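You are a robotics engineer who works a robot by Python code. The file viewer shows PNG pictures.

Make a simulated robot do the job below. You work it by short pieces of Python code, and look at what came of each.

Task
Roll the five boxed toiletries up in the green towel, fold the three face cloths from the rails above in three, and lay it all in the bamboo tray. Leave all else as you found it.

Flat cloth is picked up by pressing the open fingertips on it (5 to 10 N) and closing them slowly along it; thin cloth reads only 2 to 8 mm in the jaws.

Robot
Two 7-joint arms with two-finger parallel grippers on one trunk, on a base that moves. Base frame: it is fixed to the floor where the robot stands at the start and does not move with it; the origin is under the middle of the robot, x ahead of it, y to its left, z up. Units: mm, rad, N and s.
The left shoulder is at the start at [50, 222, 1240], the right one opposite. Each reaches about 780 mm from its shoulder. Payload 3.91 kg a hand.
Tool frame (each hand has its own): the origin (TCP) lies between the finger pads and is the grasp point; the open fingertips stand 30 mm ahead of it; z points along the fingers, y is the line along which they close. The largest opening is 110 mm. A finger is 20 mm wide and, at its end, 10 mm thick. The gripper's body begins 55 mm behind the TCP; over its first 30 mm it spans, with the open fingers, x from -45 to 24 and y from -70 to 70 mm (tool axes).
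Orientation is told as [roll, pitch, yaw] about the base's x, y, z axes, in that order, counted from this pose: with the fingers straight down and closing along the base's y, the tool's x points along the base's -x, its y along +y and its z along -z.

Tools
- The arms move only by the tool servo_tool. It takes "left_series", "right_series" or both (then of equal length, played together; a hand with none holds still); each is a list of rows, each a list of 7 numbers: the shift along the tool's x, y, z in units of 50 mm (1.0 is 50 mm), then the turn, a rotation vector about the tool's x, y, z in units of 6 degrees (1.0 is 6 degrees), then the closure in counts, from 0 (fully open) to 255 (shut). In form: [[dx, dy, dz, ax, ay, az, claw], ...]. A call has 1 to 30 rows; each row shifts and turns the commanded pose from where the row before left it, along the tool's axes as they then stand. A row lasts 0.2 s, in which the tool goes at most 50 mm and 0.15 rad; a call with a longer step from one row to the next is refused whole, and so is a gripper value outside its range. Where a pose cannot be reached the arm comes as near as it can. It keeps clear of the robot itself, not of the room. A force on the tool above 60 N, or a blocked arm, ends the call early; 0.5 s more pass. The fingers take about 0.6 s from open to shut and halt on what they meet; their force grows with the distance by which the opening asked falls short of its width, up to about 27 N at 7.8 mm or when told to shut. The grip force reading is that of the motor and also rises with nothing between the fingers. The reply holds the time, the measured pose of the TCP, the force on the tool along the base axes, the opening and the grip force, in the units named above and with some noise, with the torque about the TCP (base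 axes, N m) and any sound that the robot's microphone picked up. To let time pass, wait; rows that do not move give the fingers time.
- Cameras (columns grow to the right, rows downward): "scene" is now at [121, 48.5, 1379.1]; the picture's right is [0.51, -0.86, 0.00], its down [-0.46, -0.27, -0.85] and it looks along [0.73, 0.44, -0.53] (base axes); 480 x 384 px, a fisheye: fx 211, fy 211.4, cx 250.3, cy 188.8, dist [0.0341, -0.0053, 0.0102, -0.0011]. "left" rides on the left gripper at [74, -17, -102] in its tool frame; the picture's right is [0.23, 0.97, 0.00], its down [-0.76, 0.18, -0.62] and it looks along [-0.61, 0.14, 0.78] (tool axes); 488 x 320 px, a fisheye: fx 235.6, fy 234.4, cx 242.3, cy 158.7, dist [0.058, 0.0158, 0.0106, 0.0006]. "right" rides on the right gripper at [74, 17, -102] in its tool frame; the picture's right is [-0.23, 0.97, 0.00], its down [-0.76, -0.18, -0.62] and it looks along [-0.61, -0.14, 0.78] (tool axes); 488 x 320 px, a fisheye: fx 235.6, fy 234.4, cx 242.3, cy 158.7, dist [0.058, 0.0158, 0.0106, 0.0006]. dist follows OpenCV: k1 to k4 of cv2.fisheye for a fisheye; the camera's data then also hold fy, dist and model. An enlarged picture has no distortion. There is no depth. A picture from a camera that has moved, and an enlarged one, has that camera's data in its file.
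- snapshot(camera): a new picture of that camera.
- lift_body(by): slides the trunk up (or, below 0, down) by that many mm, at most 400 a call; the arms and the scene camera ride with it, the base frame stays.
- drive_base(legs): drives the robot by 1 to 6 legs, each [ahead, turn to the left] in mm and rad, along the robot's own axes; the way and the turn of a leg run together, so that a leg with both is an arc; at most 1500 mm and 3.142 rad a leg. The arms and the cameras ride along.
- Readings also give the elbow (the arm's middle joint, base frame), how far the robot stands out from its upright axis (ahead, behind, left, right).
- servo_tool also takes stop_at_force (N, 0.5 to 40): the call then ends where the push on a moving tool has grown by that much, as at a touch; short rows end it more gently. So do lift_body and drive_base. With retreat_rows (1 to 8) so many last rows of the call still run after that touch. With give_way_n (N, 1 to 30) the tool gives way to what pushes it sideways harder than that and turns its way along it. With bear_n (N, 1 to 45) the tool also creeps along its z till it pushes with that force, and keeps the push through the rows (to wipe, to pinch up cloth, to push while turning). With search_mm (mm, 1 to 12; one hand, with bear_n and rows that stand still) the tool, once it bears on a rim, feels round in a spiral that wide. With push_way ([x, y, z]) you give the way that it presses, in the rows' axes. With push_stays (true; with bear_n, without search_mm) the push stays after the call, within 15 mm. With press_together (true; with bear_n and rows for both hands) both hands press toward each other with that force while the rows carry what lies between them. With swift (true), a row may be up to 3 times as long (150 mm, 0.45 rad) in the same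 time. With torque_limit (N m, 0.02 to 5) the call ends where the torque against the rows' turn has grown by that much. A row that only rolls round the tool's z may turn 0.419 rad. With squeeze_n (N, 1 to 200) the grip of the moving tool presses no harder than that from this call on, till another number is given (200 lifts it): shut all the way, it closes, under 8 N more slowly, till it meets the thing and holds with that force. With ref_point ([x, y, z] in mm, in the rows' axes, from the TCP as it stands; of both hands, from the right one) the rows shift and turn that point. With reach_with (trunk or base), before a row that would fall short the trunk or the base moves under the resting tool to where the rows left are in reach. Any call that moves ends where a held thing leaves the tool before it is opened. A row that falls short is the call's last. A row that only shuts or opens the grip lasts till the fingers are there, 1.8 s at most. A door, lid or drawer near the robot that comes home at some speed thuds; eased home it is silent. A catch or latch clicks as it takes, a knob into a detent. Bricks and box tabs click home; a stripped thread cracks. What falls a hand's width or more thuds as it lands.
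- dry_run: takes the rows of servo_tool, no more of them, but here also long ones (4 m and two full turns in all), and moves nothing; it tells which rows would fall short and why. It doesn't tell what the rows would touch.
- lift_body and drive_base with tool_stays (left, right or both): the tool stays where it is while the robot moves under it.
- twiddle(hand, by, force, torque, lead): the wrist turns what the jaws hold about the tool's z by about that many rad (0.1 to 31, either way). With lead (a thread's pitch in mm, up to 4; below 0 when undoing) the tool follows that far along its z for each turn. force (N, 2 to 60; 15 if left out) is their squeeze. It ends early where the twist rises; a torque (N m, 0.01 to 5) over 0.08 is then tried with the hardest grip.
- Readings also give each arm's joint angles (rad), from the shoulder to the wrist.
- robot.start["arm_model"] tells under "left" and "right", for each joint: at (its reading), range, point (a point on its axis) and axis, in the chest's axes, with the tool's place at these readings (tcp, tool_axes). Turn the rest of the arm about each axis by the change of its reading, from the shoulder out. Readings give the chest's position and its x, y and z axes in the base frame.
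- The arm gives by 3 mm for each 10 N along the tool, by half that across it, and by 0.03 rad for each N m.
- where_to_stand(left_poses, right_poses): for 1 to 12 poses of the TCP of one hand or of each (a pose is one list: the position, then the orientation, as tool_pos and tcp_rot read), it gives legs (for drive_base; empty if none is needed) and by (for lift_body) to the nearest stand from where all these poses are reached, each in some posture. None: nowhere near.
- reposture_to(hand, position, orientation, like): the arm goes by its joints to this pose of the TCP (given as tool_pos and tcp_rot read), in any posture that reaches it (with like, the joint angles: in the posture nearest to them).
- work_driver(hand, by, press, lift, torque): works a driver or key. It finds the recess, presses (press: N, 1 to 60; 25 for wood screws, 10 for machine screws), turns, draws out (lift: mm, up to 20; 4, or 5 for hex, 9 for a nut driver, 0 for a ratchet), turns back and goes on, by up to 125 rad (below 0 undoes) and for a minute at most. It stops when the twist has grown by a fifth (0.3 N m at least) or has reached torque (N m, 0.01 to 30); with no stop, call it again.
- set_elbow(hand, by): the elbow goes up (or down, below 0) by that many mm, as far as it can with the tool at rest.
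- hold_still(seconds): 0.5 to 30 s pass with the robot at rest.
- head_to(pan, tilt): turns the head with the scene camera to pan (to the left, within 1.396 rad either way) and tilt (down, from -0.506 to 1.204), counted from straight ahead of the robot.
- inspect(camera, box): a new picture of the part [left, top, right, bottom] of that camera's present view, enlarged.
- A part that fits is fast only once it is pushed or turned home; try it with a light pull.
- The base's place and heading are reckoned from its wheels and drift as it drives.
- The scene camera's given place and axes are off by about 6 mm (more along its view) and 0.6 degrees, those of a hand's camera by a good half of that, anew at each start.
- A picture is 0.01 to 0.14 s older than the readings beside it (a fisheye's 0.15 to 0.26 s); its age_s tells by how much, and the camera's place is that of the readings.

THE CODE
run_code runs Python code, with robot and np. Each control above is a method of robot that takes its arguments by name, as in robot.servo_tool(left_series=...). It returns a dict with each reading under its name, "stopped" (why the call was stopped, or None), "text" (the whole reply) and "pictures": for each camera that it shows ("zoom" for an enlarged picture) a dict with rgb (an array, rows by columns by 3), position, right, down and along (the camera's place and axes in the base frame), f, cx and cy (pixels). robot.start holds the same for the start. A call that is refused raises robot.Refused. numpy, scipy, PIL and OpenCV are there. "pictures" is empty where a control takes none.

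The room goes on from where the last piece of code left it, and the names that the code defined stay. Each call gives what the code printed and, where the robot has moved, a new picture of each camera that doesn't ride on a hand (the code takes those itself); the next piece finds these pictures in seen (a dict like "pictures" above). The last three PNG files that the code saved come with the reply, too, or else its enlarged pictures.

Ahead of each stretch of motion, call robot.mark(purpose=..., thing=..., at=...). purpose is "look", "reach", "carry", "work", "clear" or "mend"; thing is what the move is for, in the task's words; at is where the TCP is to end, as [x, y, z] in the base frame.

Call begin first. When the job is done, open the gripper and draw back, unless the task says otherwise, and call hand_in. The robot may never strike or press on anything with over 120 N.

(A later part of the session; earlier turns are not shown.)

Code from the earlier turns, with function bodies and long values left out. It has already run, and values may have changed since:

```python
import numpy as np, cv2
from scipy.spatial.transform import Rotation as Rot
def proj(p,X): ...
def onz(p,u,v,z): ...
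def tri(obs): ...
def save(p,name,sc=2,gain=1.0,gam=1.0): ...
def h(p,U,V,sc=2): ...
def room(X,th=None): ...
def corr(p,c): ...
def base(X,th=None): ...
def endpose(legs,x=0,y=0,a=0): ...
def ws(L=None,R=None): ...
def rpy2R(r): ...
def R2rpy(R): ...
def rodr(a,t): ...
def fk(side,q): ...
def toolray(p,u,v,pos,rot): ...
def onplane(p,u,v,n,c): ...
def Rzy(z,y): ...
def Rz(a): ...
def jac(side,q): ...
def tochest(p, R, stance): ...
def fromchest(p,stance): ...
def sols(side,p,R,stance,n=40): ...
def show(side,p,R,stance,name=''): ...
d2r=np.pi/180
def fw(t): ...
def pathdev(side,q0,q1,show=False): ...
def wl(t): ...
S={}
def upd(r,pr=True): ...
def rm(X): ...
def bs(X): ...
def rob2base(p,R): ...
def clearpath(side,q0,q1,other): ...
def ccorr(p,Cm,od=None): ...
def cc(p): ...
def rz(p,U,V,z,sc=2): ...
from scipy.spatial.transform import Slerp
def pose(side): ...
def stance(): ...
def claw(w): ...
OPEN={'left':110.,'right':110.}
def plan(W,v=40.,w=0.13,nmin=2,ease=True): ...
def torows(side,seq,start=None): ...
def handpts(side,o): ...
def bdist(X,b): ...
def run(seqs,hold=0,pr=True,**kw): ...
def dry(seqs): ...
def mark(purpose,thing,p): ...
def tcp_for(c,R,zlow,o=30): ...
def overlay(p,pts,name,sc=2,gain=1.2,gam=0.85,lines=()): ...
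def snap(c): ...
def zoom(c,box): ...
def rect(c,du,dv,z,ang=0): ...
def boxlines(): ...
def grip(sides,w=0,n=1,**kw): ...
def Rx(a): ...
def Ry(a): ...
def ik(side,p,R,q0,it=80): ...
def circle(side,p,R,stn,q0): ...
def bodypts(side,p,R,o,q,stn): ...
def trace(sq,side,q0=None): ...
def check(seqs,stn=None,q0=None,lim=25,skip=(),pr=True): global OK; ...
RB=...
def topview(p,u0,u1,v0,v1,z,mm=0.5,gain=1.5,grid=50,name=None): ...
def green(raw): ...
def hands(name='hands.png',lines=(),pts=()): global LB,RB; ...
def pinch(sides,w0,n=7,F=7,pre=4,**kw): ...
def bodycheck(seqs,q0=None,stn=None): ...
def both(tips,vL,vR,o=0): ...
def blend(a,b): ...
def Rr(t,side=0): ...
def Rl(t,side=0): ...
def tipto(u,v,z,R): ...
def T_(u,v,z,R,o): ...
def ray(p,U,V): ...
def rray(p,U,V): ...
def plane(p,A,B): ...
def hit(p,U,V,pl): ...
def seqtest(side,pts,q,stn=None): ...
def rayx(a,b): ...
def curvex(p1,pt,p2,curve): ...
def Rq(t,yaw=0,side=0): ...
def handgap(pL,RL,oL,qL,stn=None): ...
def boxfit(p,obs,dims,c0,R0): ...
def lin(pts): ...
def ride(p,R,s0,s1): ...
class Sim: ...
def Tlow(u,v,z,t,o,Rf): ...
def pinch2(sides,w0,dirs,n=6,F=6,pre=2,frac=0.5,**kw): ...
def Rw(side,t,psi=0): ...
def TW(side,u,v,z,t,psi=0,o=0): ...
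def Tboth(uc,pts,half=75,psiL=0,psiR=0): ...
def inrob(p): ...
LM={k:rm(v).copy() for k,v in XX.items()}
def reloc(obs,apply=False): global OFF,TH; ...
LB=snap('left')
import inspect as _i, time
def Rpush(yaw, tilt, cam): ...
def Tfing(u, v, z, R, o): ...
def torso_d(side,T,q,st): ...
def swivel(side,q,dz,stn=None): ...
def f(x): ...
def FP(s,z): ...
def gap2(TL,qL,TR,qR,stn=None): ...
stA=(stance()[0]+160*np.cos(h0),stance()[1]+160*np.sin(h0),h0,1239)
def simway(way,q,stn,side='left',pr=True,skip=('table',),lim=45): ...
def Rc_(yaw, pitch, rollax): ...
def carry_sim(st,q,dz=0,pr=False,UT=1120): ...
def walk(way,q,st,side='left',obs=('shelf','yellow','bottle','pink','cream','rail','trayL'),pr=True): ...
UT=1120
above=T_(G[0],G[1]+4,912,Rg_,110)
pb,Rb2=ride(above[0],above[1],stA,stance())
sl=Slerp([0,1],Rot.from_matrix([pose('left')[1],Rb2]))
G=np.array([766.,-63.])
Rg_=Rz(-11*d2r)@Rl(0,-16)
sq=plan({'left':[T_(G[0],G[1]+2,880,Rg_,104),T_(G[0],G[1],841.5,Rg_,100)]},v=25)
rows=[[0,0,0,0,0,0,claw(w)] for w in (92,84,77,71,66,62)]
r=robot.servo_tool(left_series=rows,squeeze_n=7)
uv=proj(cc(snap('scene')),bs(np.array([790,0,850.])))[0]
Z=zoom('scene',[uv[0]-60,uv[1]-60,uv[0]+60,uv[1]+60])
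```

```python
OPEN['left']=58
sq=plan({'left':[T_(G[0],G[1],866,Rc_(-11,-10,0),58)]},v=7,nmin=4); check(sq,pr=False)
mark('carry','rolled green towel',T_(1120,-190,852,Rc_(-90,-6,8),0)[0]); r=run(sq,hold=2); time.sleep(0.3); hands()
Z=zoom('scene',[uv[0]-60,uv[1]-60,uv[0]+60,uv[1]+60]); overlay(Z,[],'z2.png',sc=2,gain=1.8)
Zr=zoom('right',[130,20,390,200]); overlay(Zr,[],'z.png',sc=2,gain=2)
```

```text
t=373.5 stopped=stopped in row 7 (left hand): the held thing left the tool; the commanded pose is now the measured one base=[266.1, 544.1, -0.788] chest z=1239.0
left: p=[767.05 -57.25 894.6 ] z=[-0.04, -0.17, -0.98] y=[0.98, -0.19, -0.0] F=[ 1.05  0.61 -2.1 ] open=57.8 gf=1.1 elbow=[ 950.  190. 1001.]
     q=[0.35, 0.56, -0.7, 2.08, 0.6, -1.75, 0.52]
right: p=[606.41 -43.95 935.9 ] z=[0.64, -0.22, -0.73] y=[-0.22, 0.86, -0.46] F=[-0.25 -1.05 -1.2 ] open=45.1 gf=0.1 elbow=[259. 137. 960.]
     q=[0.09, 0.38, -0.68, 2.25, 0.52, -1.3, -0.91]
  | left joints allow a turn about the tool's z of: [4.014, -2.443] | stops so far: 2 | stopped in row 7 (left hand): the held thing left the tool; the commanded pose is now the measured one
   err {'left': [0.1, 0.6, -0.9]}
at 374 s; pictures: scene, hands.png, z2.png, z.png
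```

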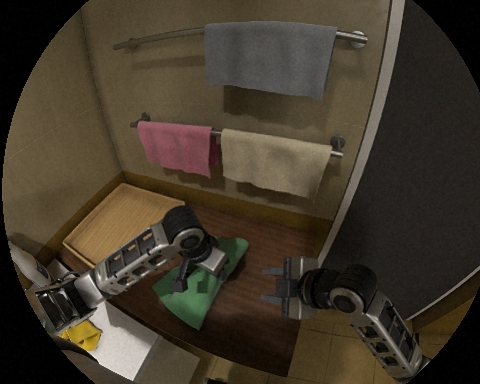

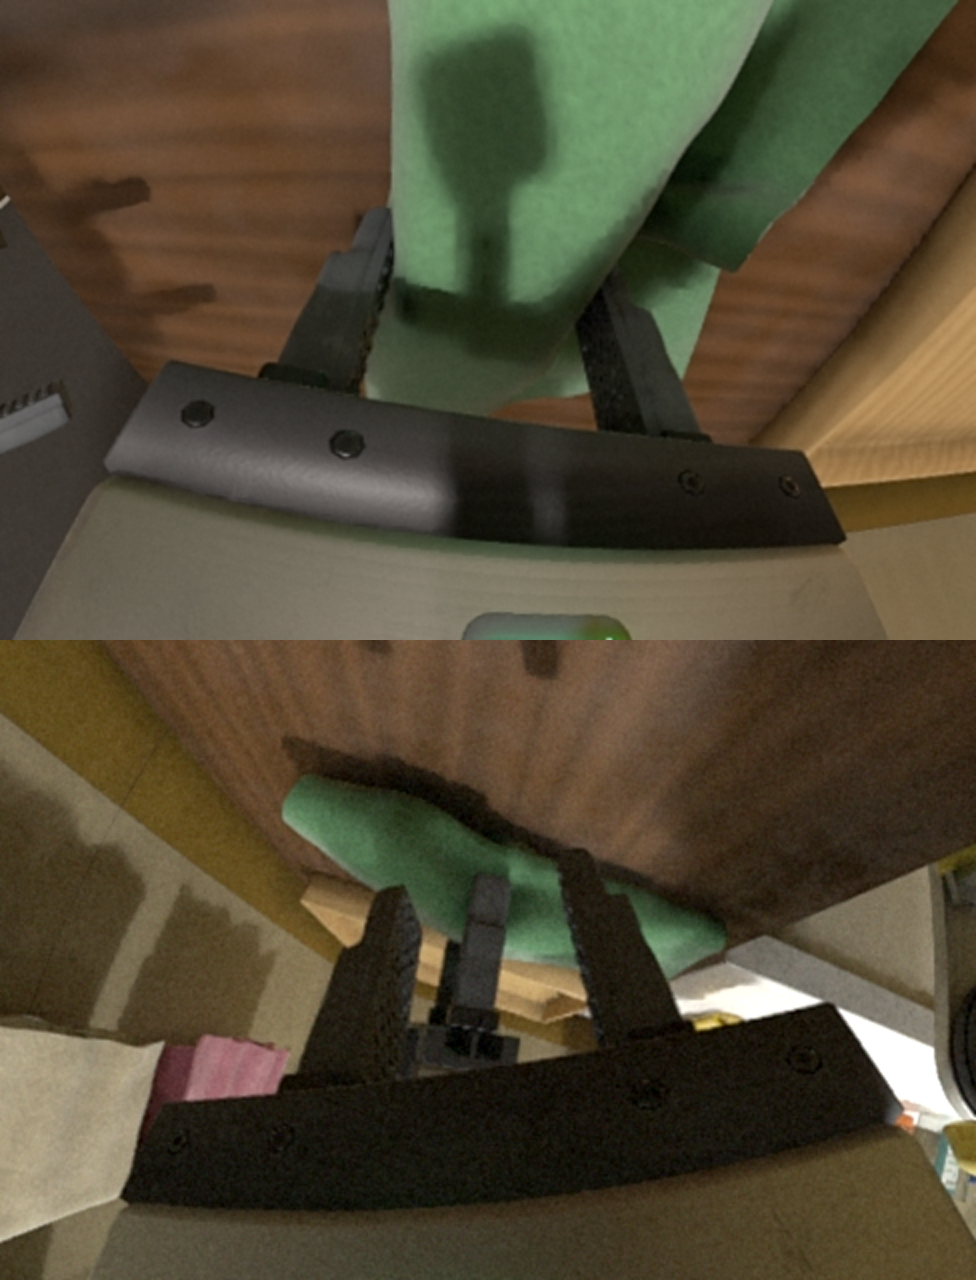

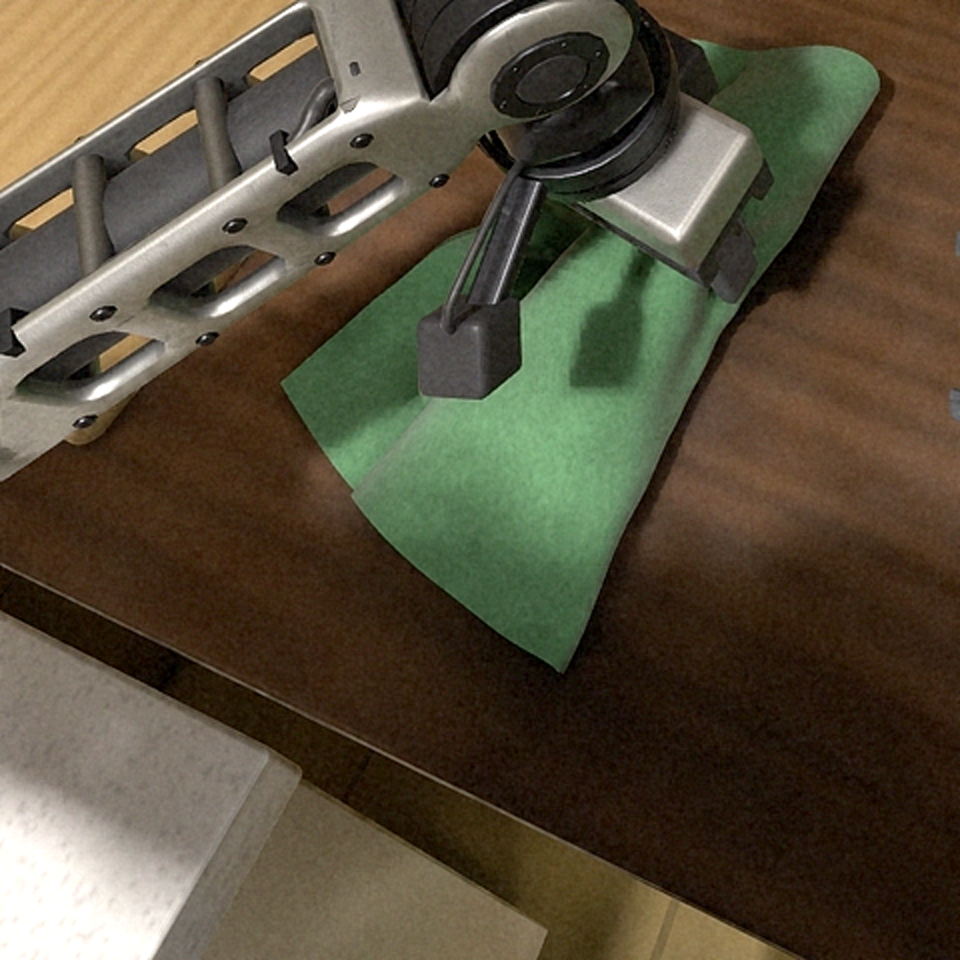

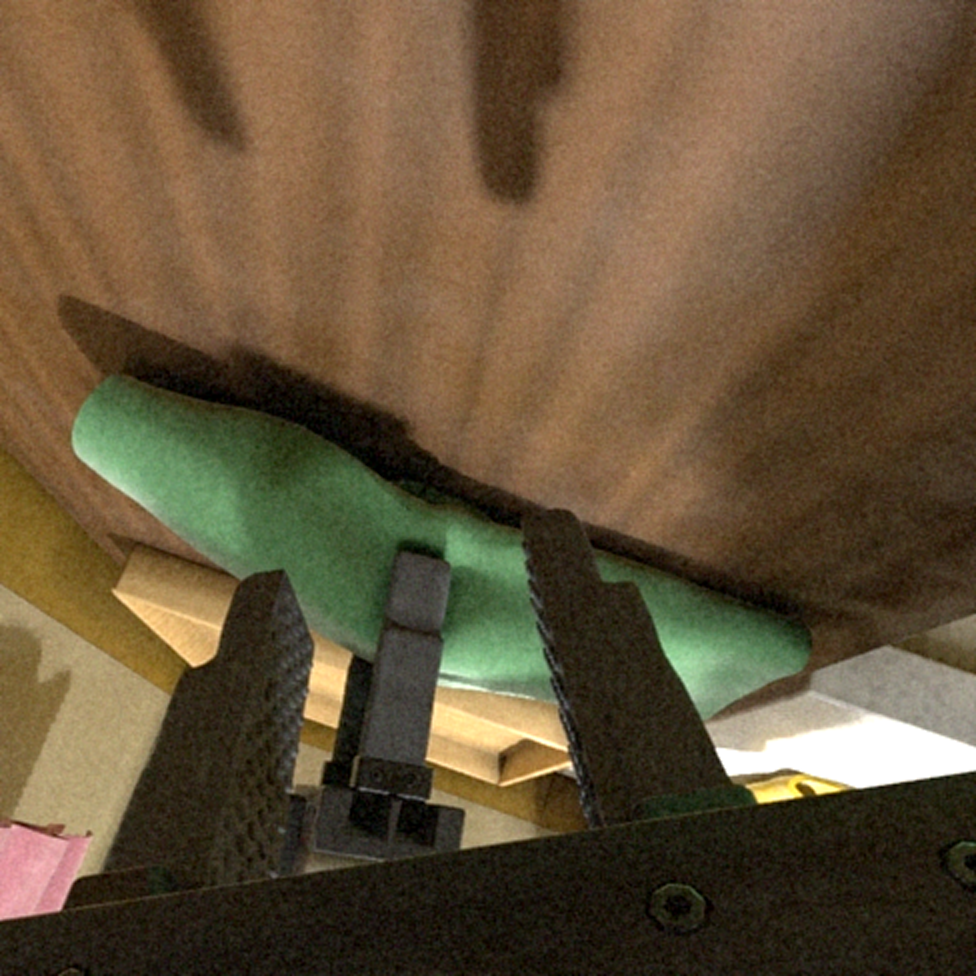

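```python
p_,R_=pose('left'); G=np.array([771.,-39.]); Rg_=Rz(-11*d2r)@Rl(0,-8)
sq={'left':[(p_,R_,85),(p_,R_,104)]}; OPEN['left']=104
sq['left']+=plan({'left':[T_(G[0],G[1],864,Rg_,104),T_(G[0],G[1],837,Rg_,100)]},v=14)['left']; check(sq)
mark('mend','rolled green towel',sq['left'][-1][0]); r=run(sq,hold=0,squeeze_n=200); time.sleep(0.3); hands()
Zr=zoom('right',[130,20,390,200]); overlay(Zr,[],'z.png',sc=2,gain=2)
```

```text
left rows 8 ikerr 0.0001 margin 0.22 J 6 q [0.27, 0.6, -0.72, 2.08, 0.58, -1.7, 0.52] elbow [956. 211. 999.]
     {('tip', 'table'): (5.6, 7)}
t=376.7 stopped=None base=[266.1, 544.1, -0.788] chest z=1239.0
left: p=[772.39 -35.27 866.6 ] z=[-0.03, -0.14, -0.99] y=[0.98, -0.19, 0.0] F=[-0.14  0.84  1.4 ] open=99.6 gf=0.1 elbow=[956. 211. 999.]
     q=[0.27, 0.6, -0.72, 2.08, 0.57, -1.7, 0.52]
right: p=[606.33 -43.89 935.9 ] z=[0.64, -0.22, -0.73] y=[-0.22, 0.86, -0.46] F=[-0.25 -1.05 -1.5 ] open=45.1 gf=0.1 elbow=[259. 137. 960.]
     q=[0.09, 0.38, -0.68, 2.25, 0.52, -1.3, -0.91]
  | left joints allow a turn about the tool's z of: [4.014, -2.443] | stops so far: 2
   err {'left': [0.6, -0.4, -0.1]}
at 377 s; pictures: scene, hands.png, z.png
```

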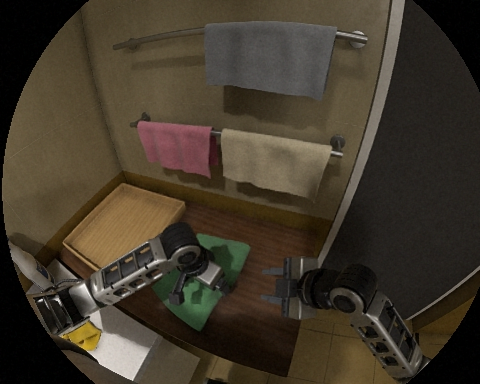

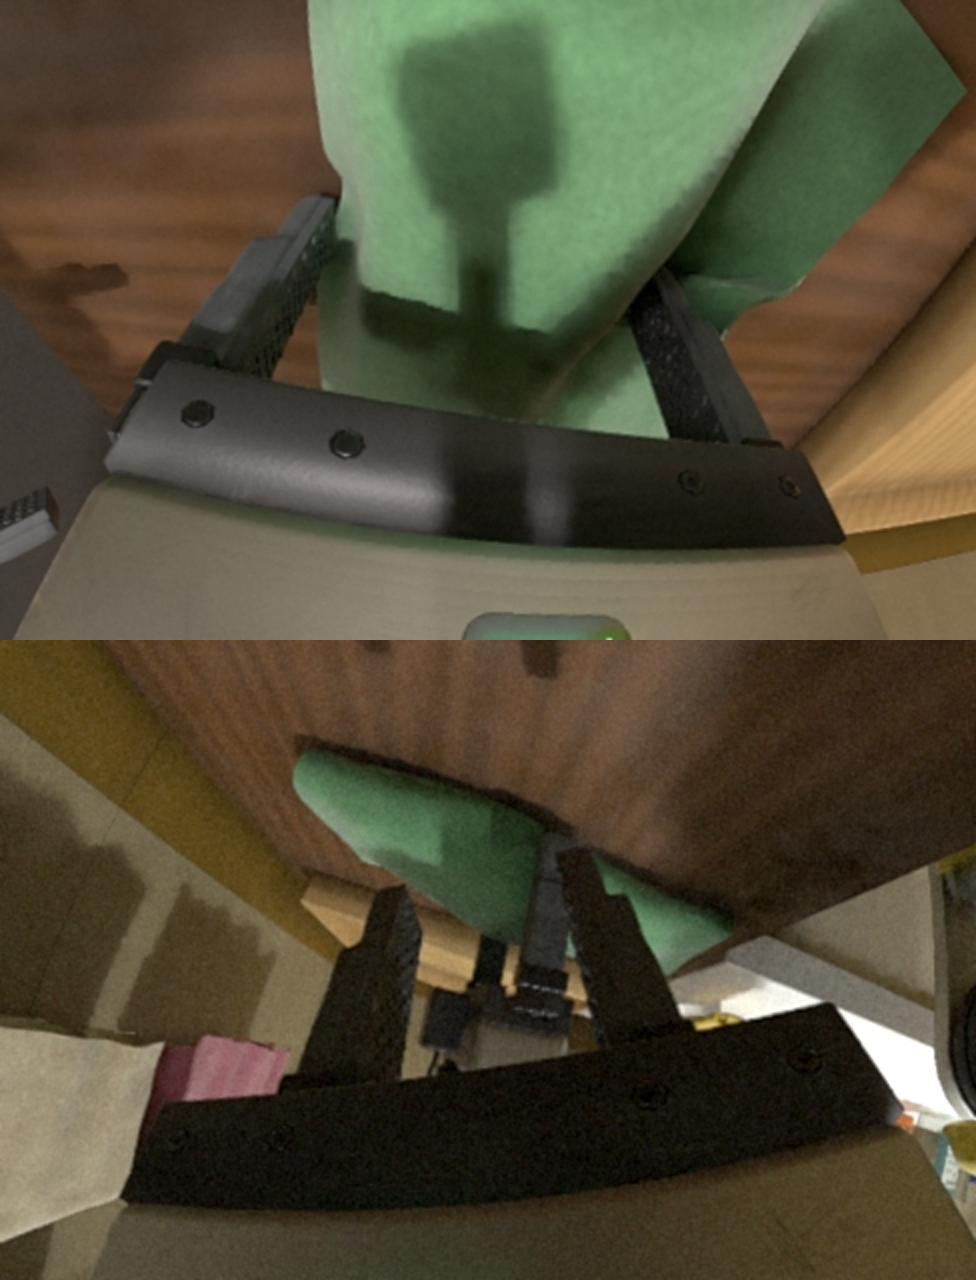

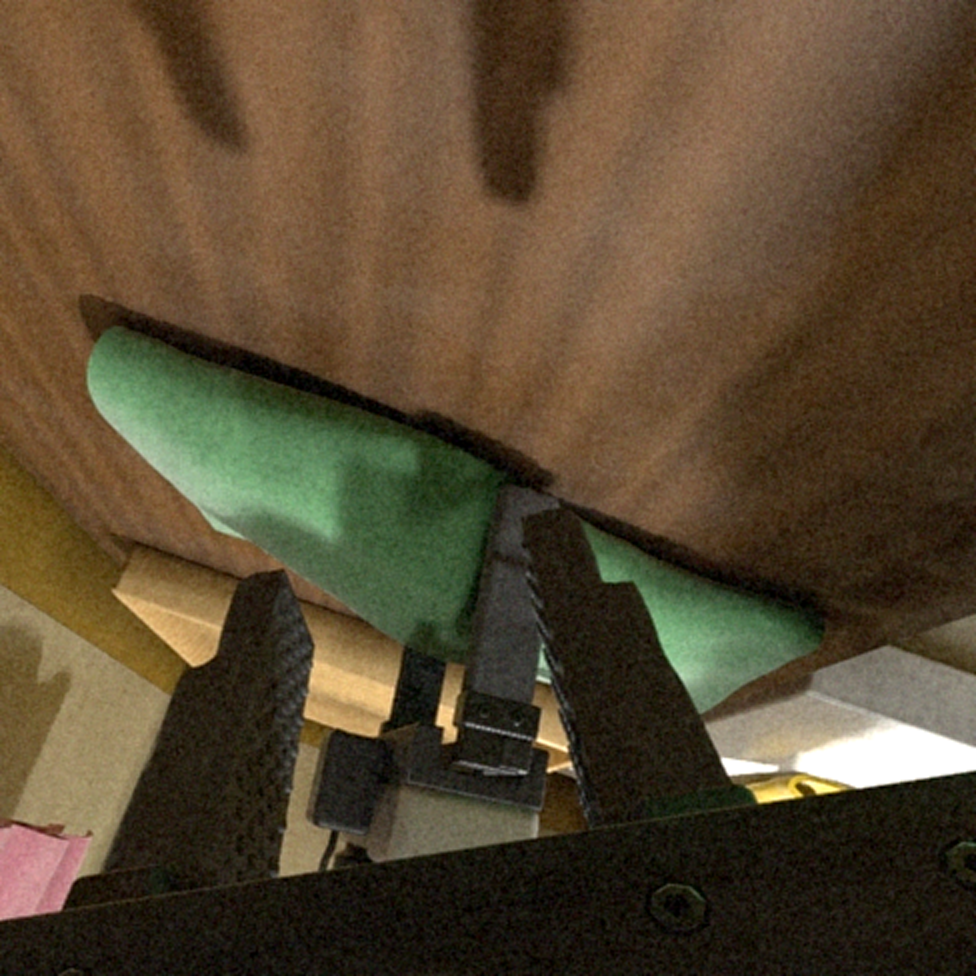

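```python
rows=[[0,0,0,0,0,0,claw(w)] for w in (92,85,78,72,67,62,58,58)]
r=robot.servo_tool(left_series=rows,squeeze_n=7); OPEN['left']=58; upd(r); time.sleep(0.3); hands()
Z=zoom('scene',[uv[0]-60,uv[1]-60,uv[0]+60,uv[1]+60]); overlay(Z,[],'z2.png',sc=2,gain=1.8)
```

```text
t=380.3 stopped=None base=[266.1, 544.1, -0.788] chest z=1239.0
left: p=[771.97 -35.34 866.2 ] z=[-0.03, -0.14, -0.99] y=[0.98, -0.19, -0.0] F=[-0.4   0.65  0.2 ] open=71.0 gf=5.1 elbow=[956. 211. 999.]
     q=[0.27, 0.6, -0.72, 2.08, 0.57, -1.7, 0.52]
right: p=[606.33 -43.89 935.9 ] z=[0.64, -0.22, -0.73] y=[-0.22, 0.86, -0.46] F=[ 0.19 -1.12 -1.4 ] open=45.1 gf=0.1 elbow=[259. 137. 960.]
     q=[0.09, 0.38, -0.68, 2.25, 0.52, -1.3, -0.91]
  | left joints allow a turn about the tool's z of: [4.014, -2.443] | stops so far: 2
at 381 s; pictures: scene, hands.png, z2.png
```

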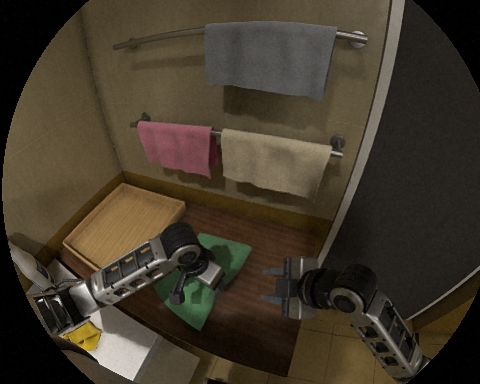

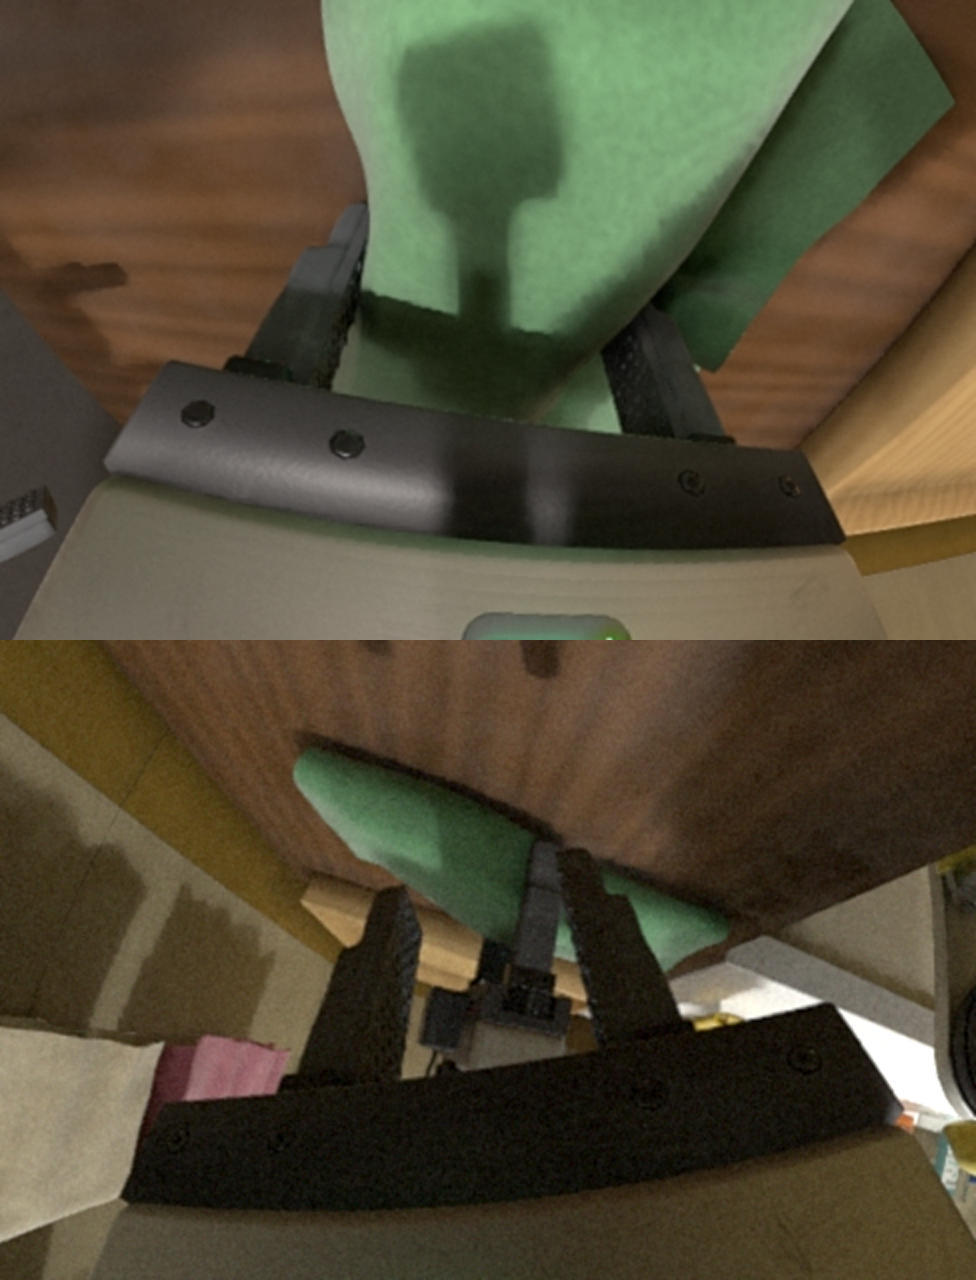

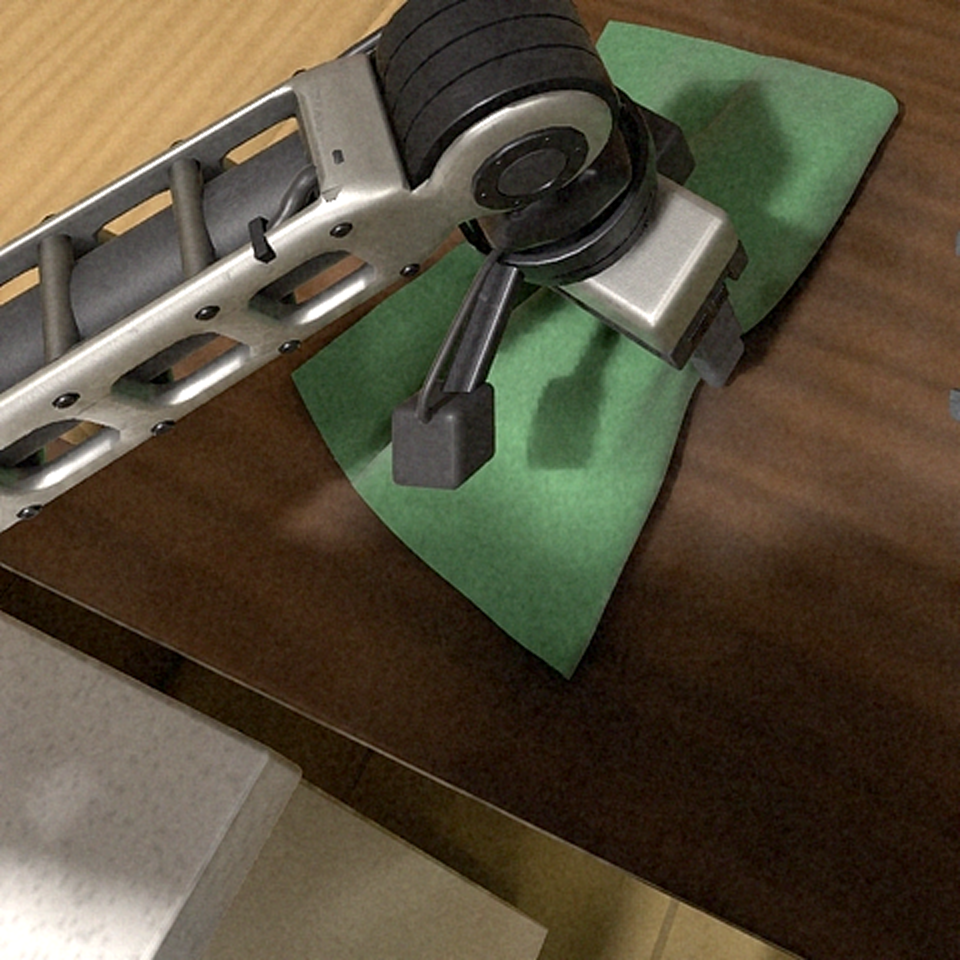

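```python
OPEN['left']=0
sq=plan({'left':[T_(G[0],G[1],868,Rg_,0)]},v=7,nmin=4); check(sq,pr=False)
mark('carry','rolled green towel',T_(1135,-190,850,Rc_(-90,-6,8),0)[0]); r=run(sq,hold=2); time.sleep(0.3); hands()
Z=zoom('scene',[uv[0]-60,uv[1]-60,uv[0]+60,uv[1]+60]); overlay(Z,[],'z2.png',sc=2,gain=1.8)
Zr=zoom('right',[130,20,390,200]); overlay(Zr,[],'z.png',sc=2,gain=2)
```

```text
t=382.8 stopped=None base=[266.1, 544.1, -0.788] chest z=1239.0
left: p=[772.43 -35.55 897.7 ] z=[-0.03, -0.14, -0.99] y=[0.98, -0.19, -0.0] F=[ 0.22  1.69 -1.7 ] open=70.2 gf=6.4 elbow=[ 958.  200. 1003.]
     q=[0.31, 0.6, -0.69, 2.14, 0.63, -1.79, 0.55]
right: p=[606.41 -43.95 935.9 ] z=[0.64, -0.22, -0.73] y=[-0.22, 0.86, -0.46] F=[ 0.15 -1.34 -1.4 ] open=45.1 gf=0.1 elbow=[259. 137. 960.]
     q=[0.09, 0.38, -0.68, 2.25, 0.52, -1.3, -0.91]
  | left joints allow a turn about the tool's z of: [4.014, -2.967] | stops so far: 2
   err {'left': [0.6, -0.7, -0.0]}
at 384 s; pictures: scene, hands.png, z2.png, z.png
```

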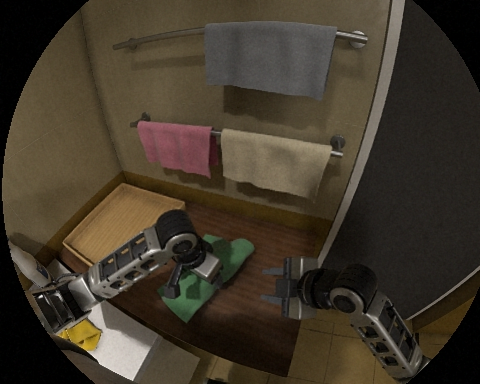

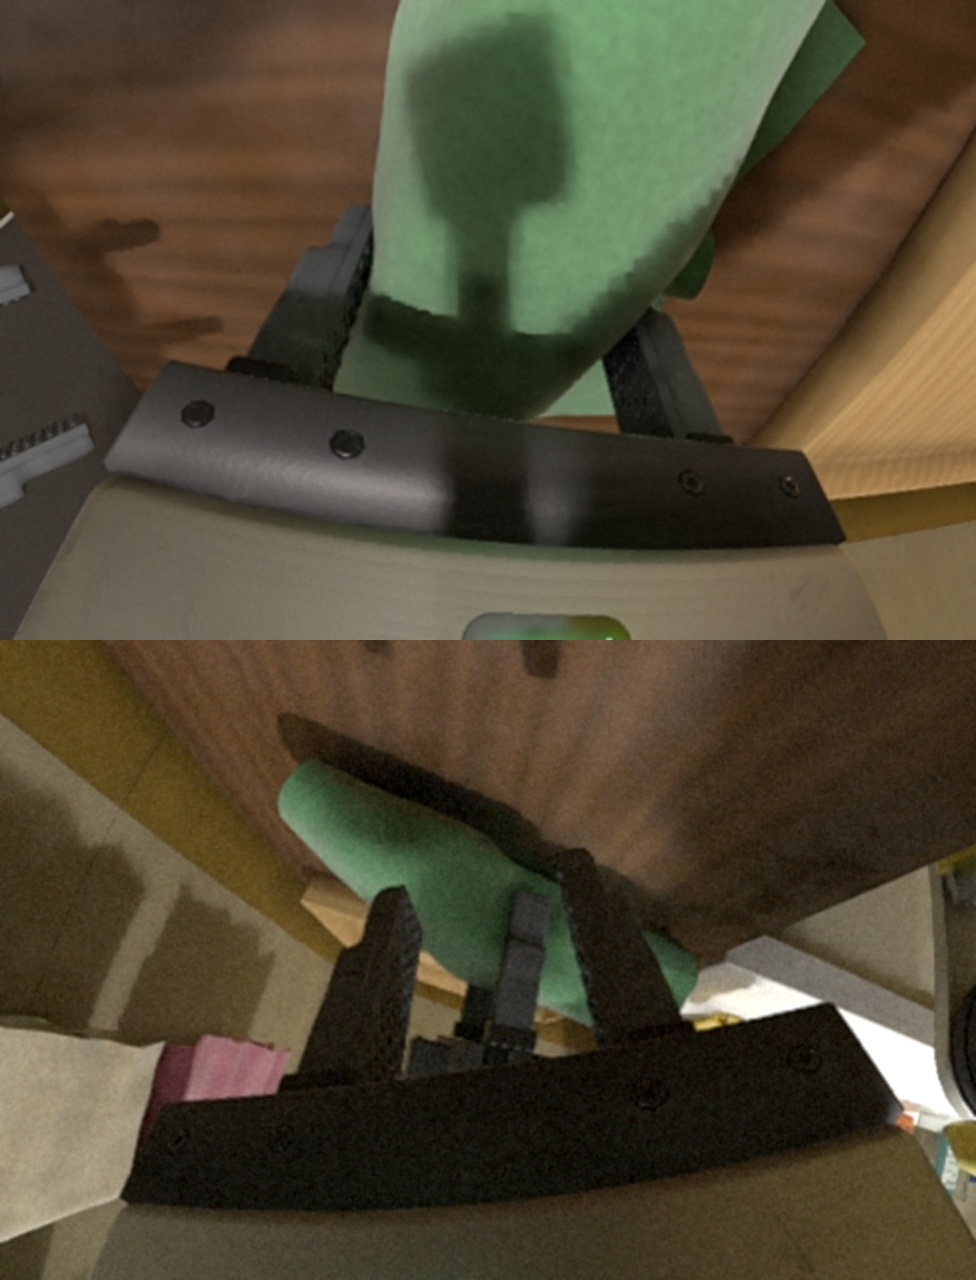

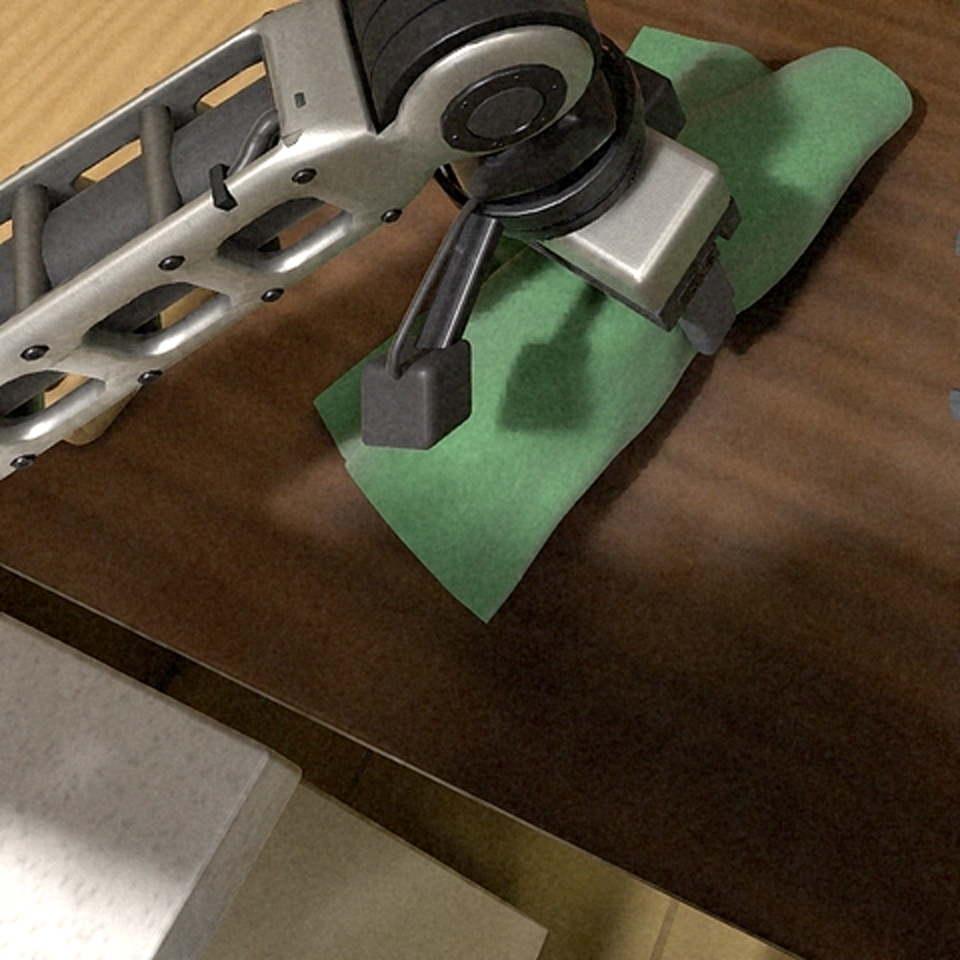

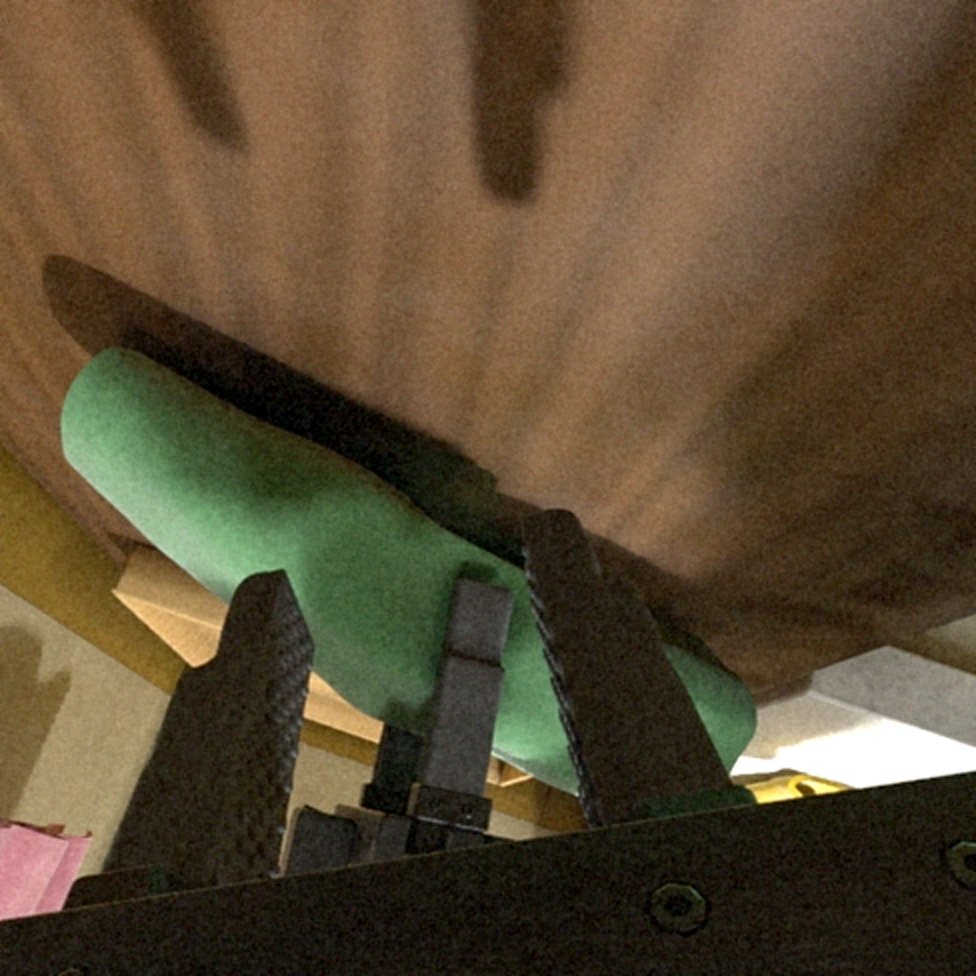

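```python
sq=plan({'left':[T_(G[0]+2,G[1]-6,900,Rc_(-16,-12,0),0)]},v=8,nmin=4); check(sq,pr=False)
r=run(sq,hold=2); time.sleep(0.3); hands()
Z=zoom('scene',[uv[0]-55,uv[1]-70,uv[0]+75,uv[1]+60]); overlay(Z,[],'z2.png',sc=2,gain=1.8)
Zr=zoom('right',[120,30,390,210]); overlay(Zr,[],'z.png',sc=2,gain=2.4)
```

```text
t=386.0 stopped=None base=[266.1, 544.1, -0.788] chest z=1239.0
left: p=[774.41 -38.8  929.7 ] z=[-0.05, -0.2, -0.98] y=[0.96, -0.28, 0.0] F=[-1.15  1.31 -3.2 ] open=69.4 gf=4.8 elbow=[ 968.  196. 1012.]
     q=[0.34, 0.64, -0.66, 2.23, 0.68, -1.81, 0.49]
right: p=[606.41 -43.95 935.8 ] z=[0.64, -0.22, -0.73] y=[-0.22, 0.86, -0.46] F=[-0.09 -1.16 -1.4 ] open=45.1 gf=0.0 elbow=[259. 137. 960.]
     q=[0.09, 0.38, -0.68, 2.25, 0.52, -1.3, -0.91]
  | left joints allow a turn about the tool's z of: [3.84, -2.793] | stops so far: 2
   err {'left': [-0.3, 0.2, 0.4]}
at 389 s; pictures: scene, hands.png, z2.png, z.png
```

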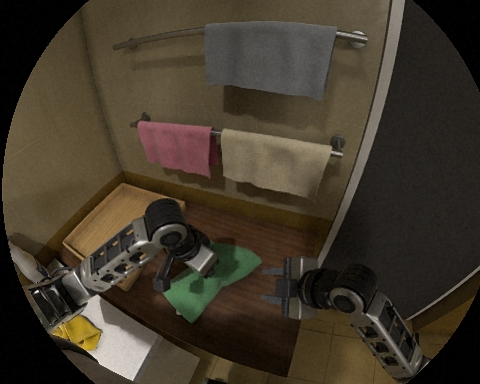

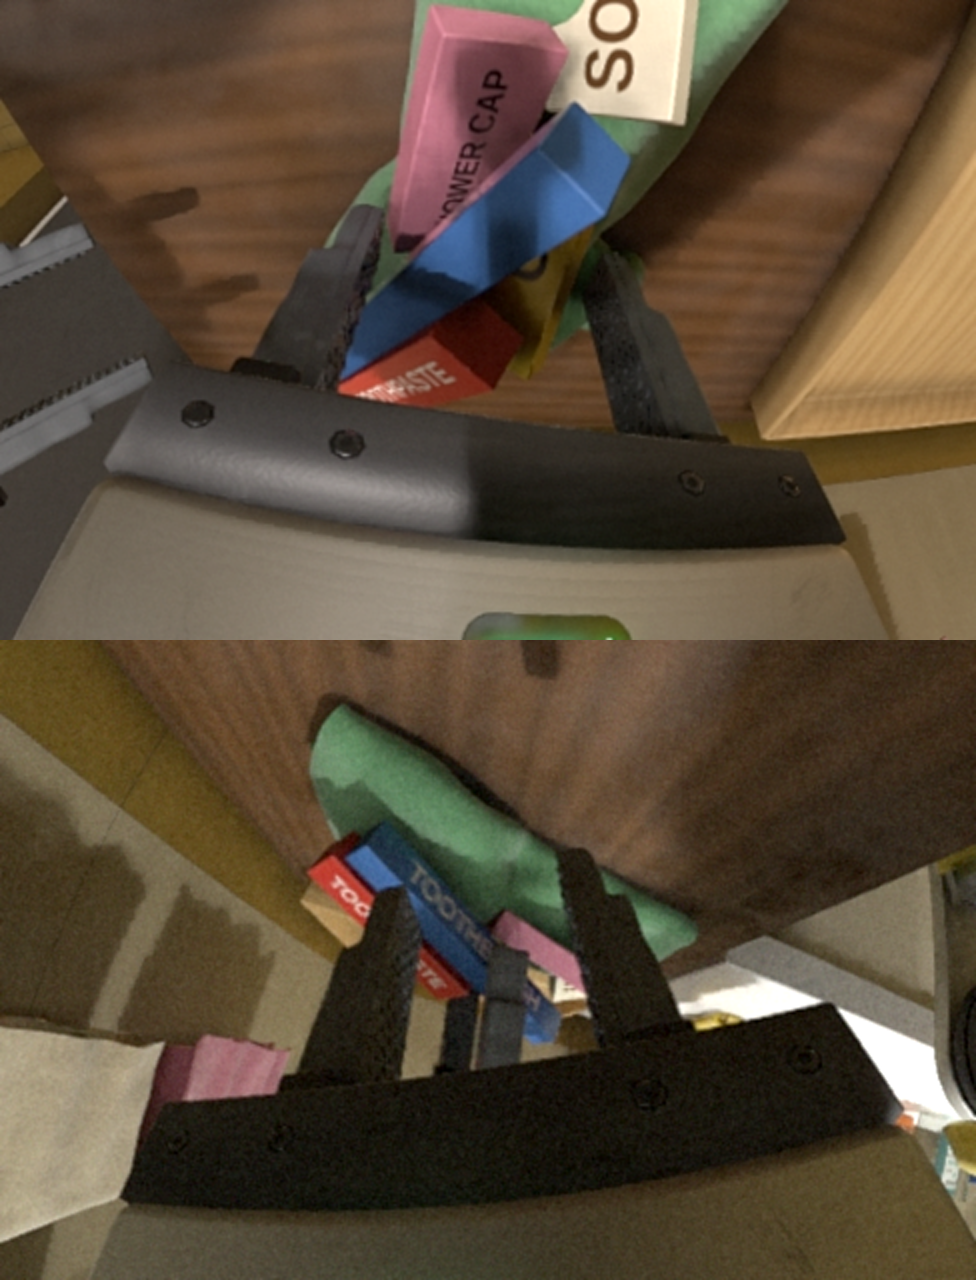

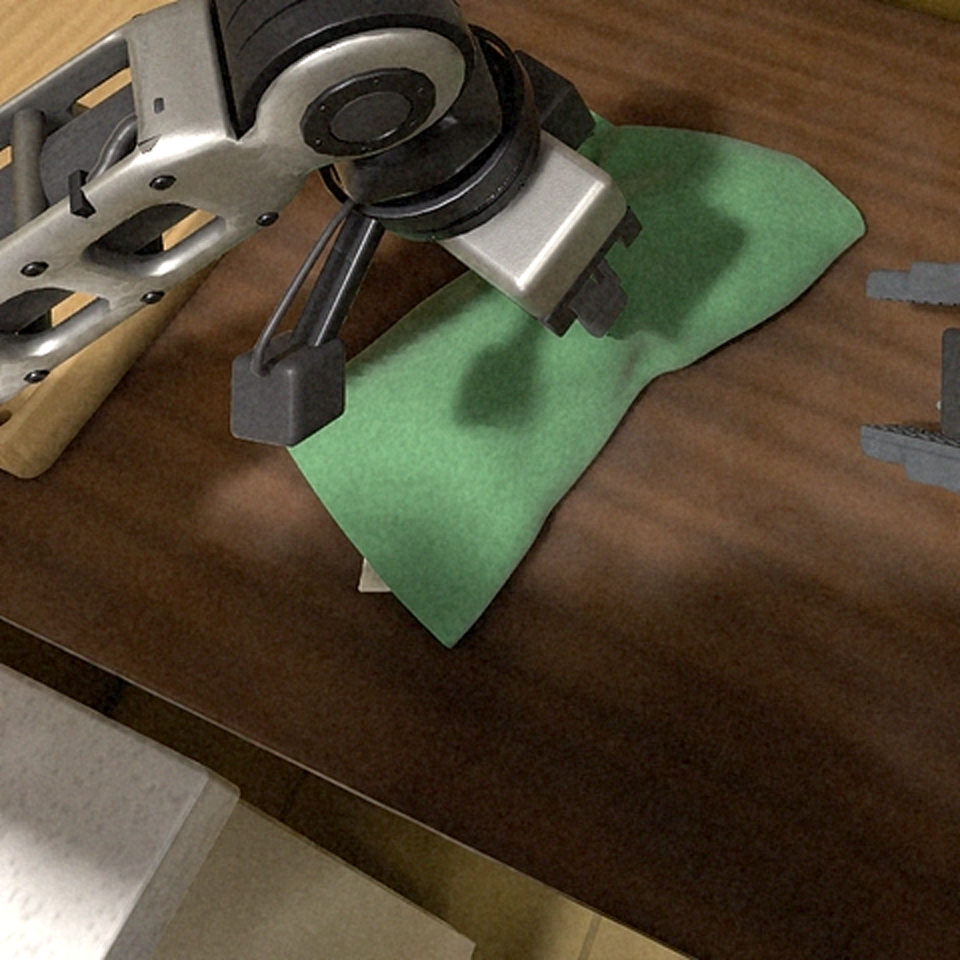

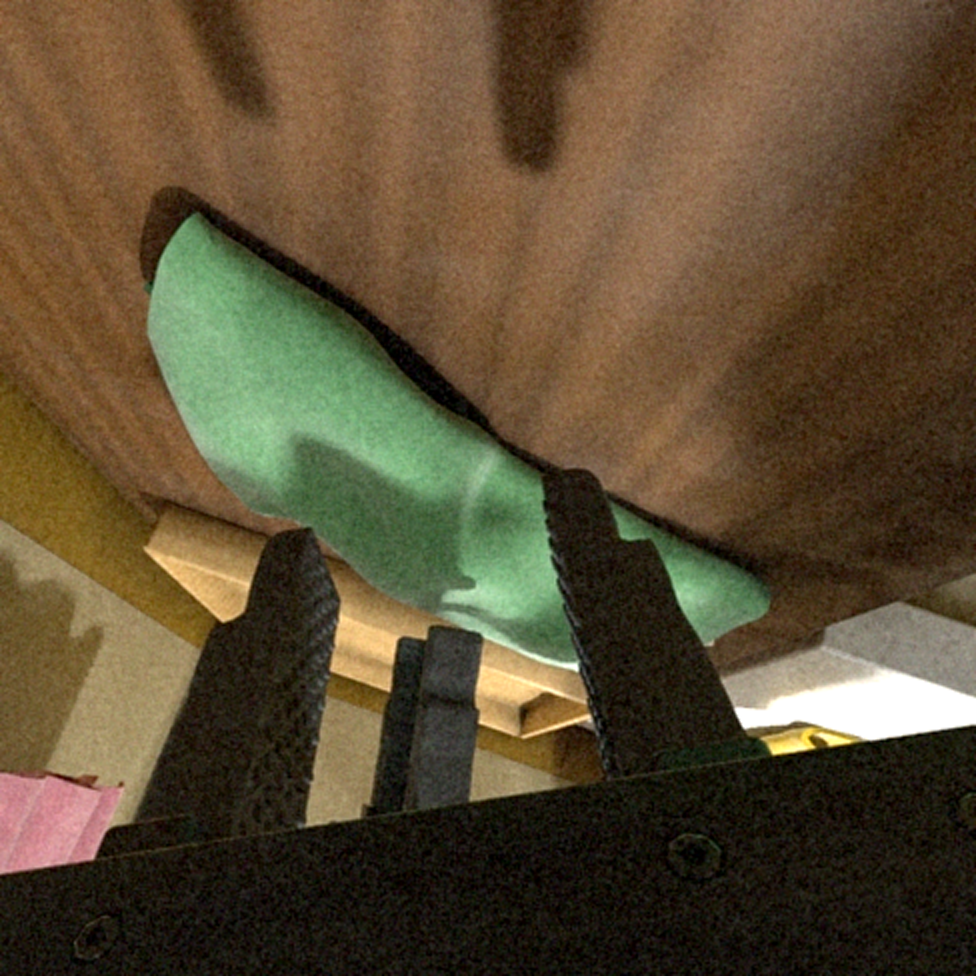

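```python
LBx,RBx=LB,RB
hands(); SC=snap('scene')
Z=zoom('scene',[uv[0]-55,uv[1]-70,uv[0]+75,uv[1]+60]); topview(Z,620,950,-230,140,845,mm=0.4,name='tv.png',gain=1.8)
print(S['time'])
```

```text
386.0
at 390 s; pictures: hands.png, tv.png
```

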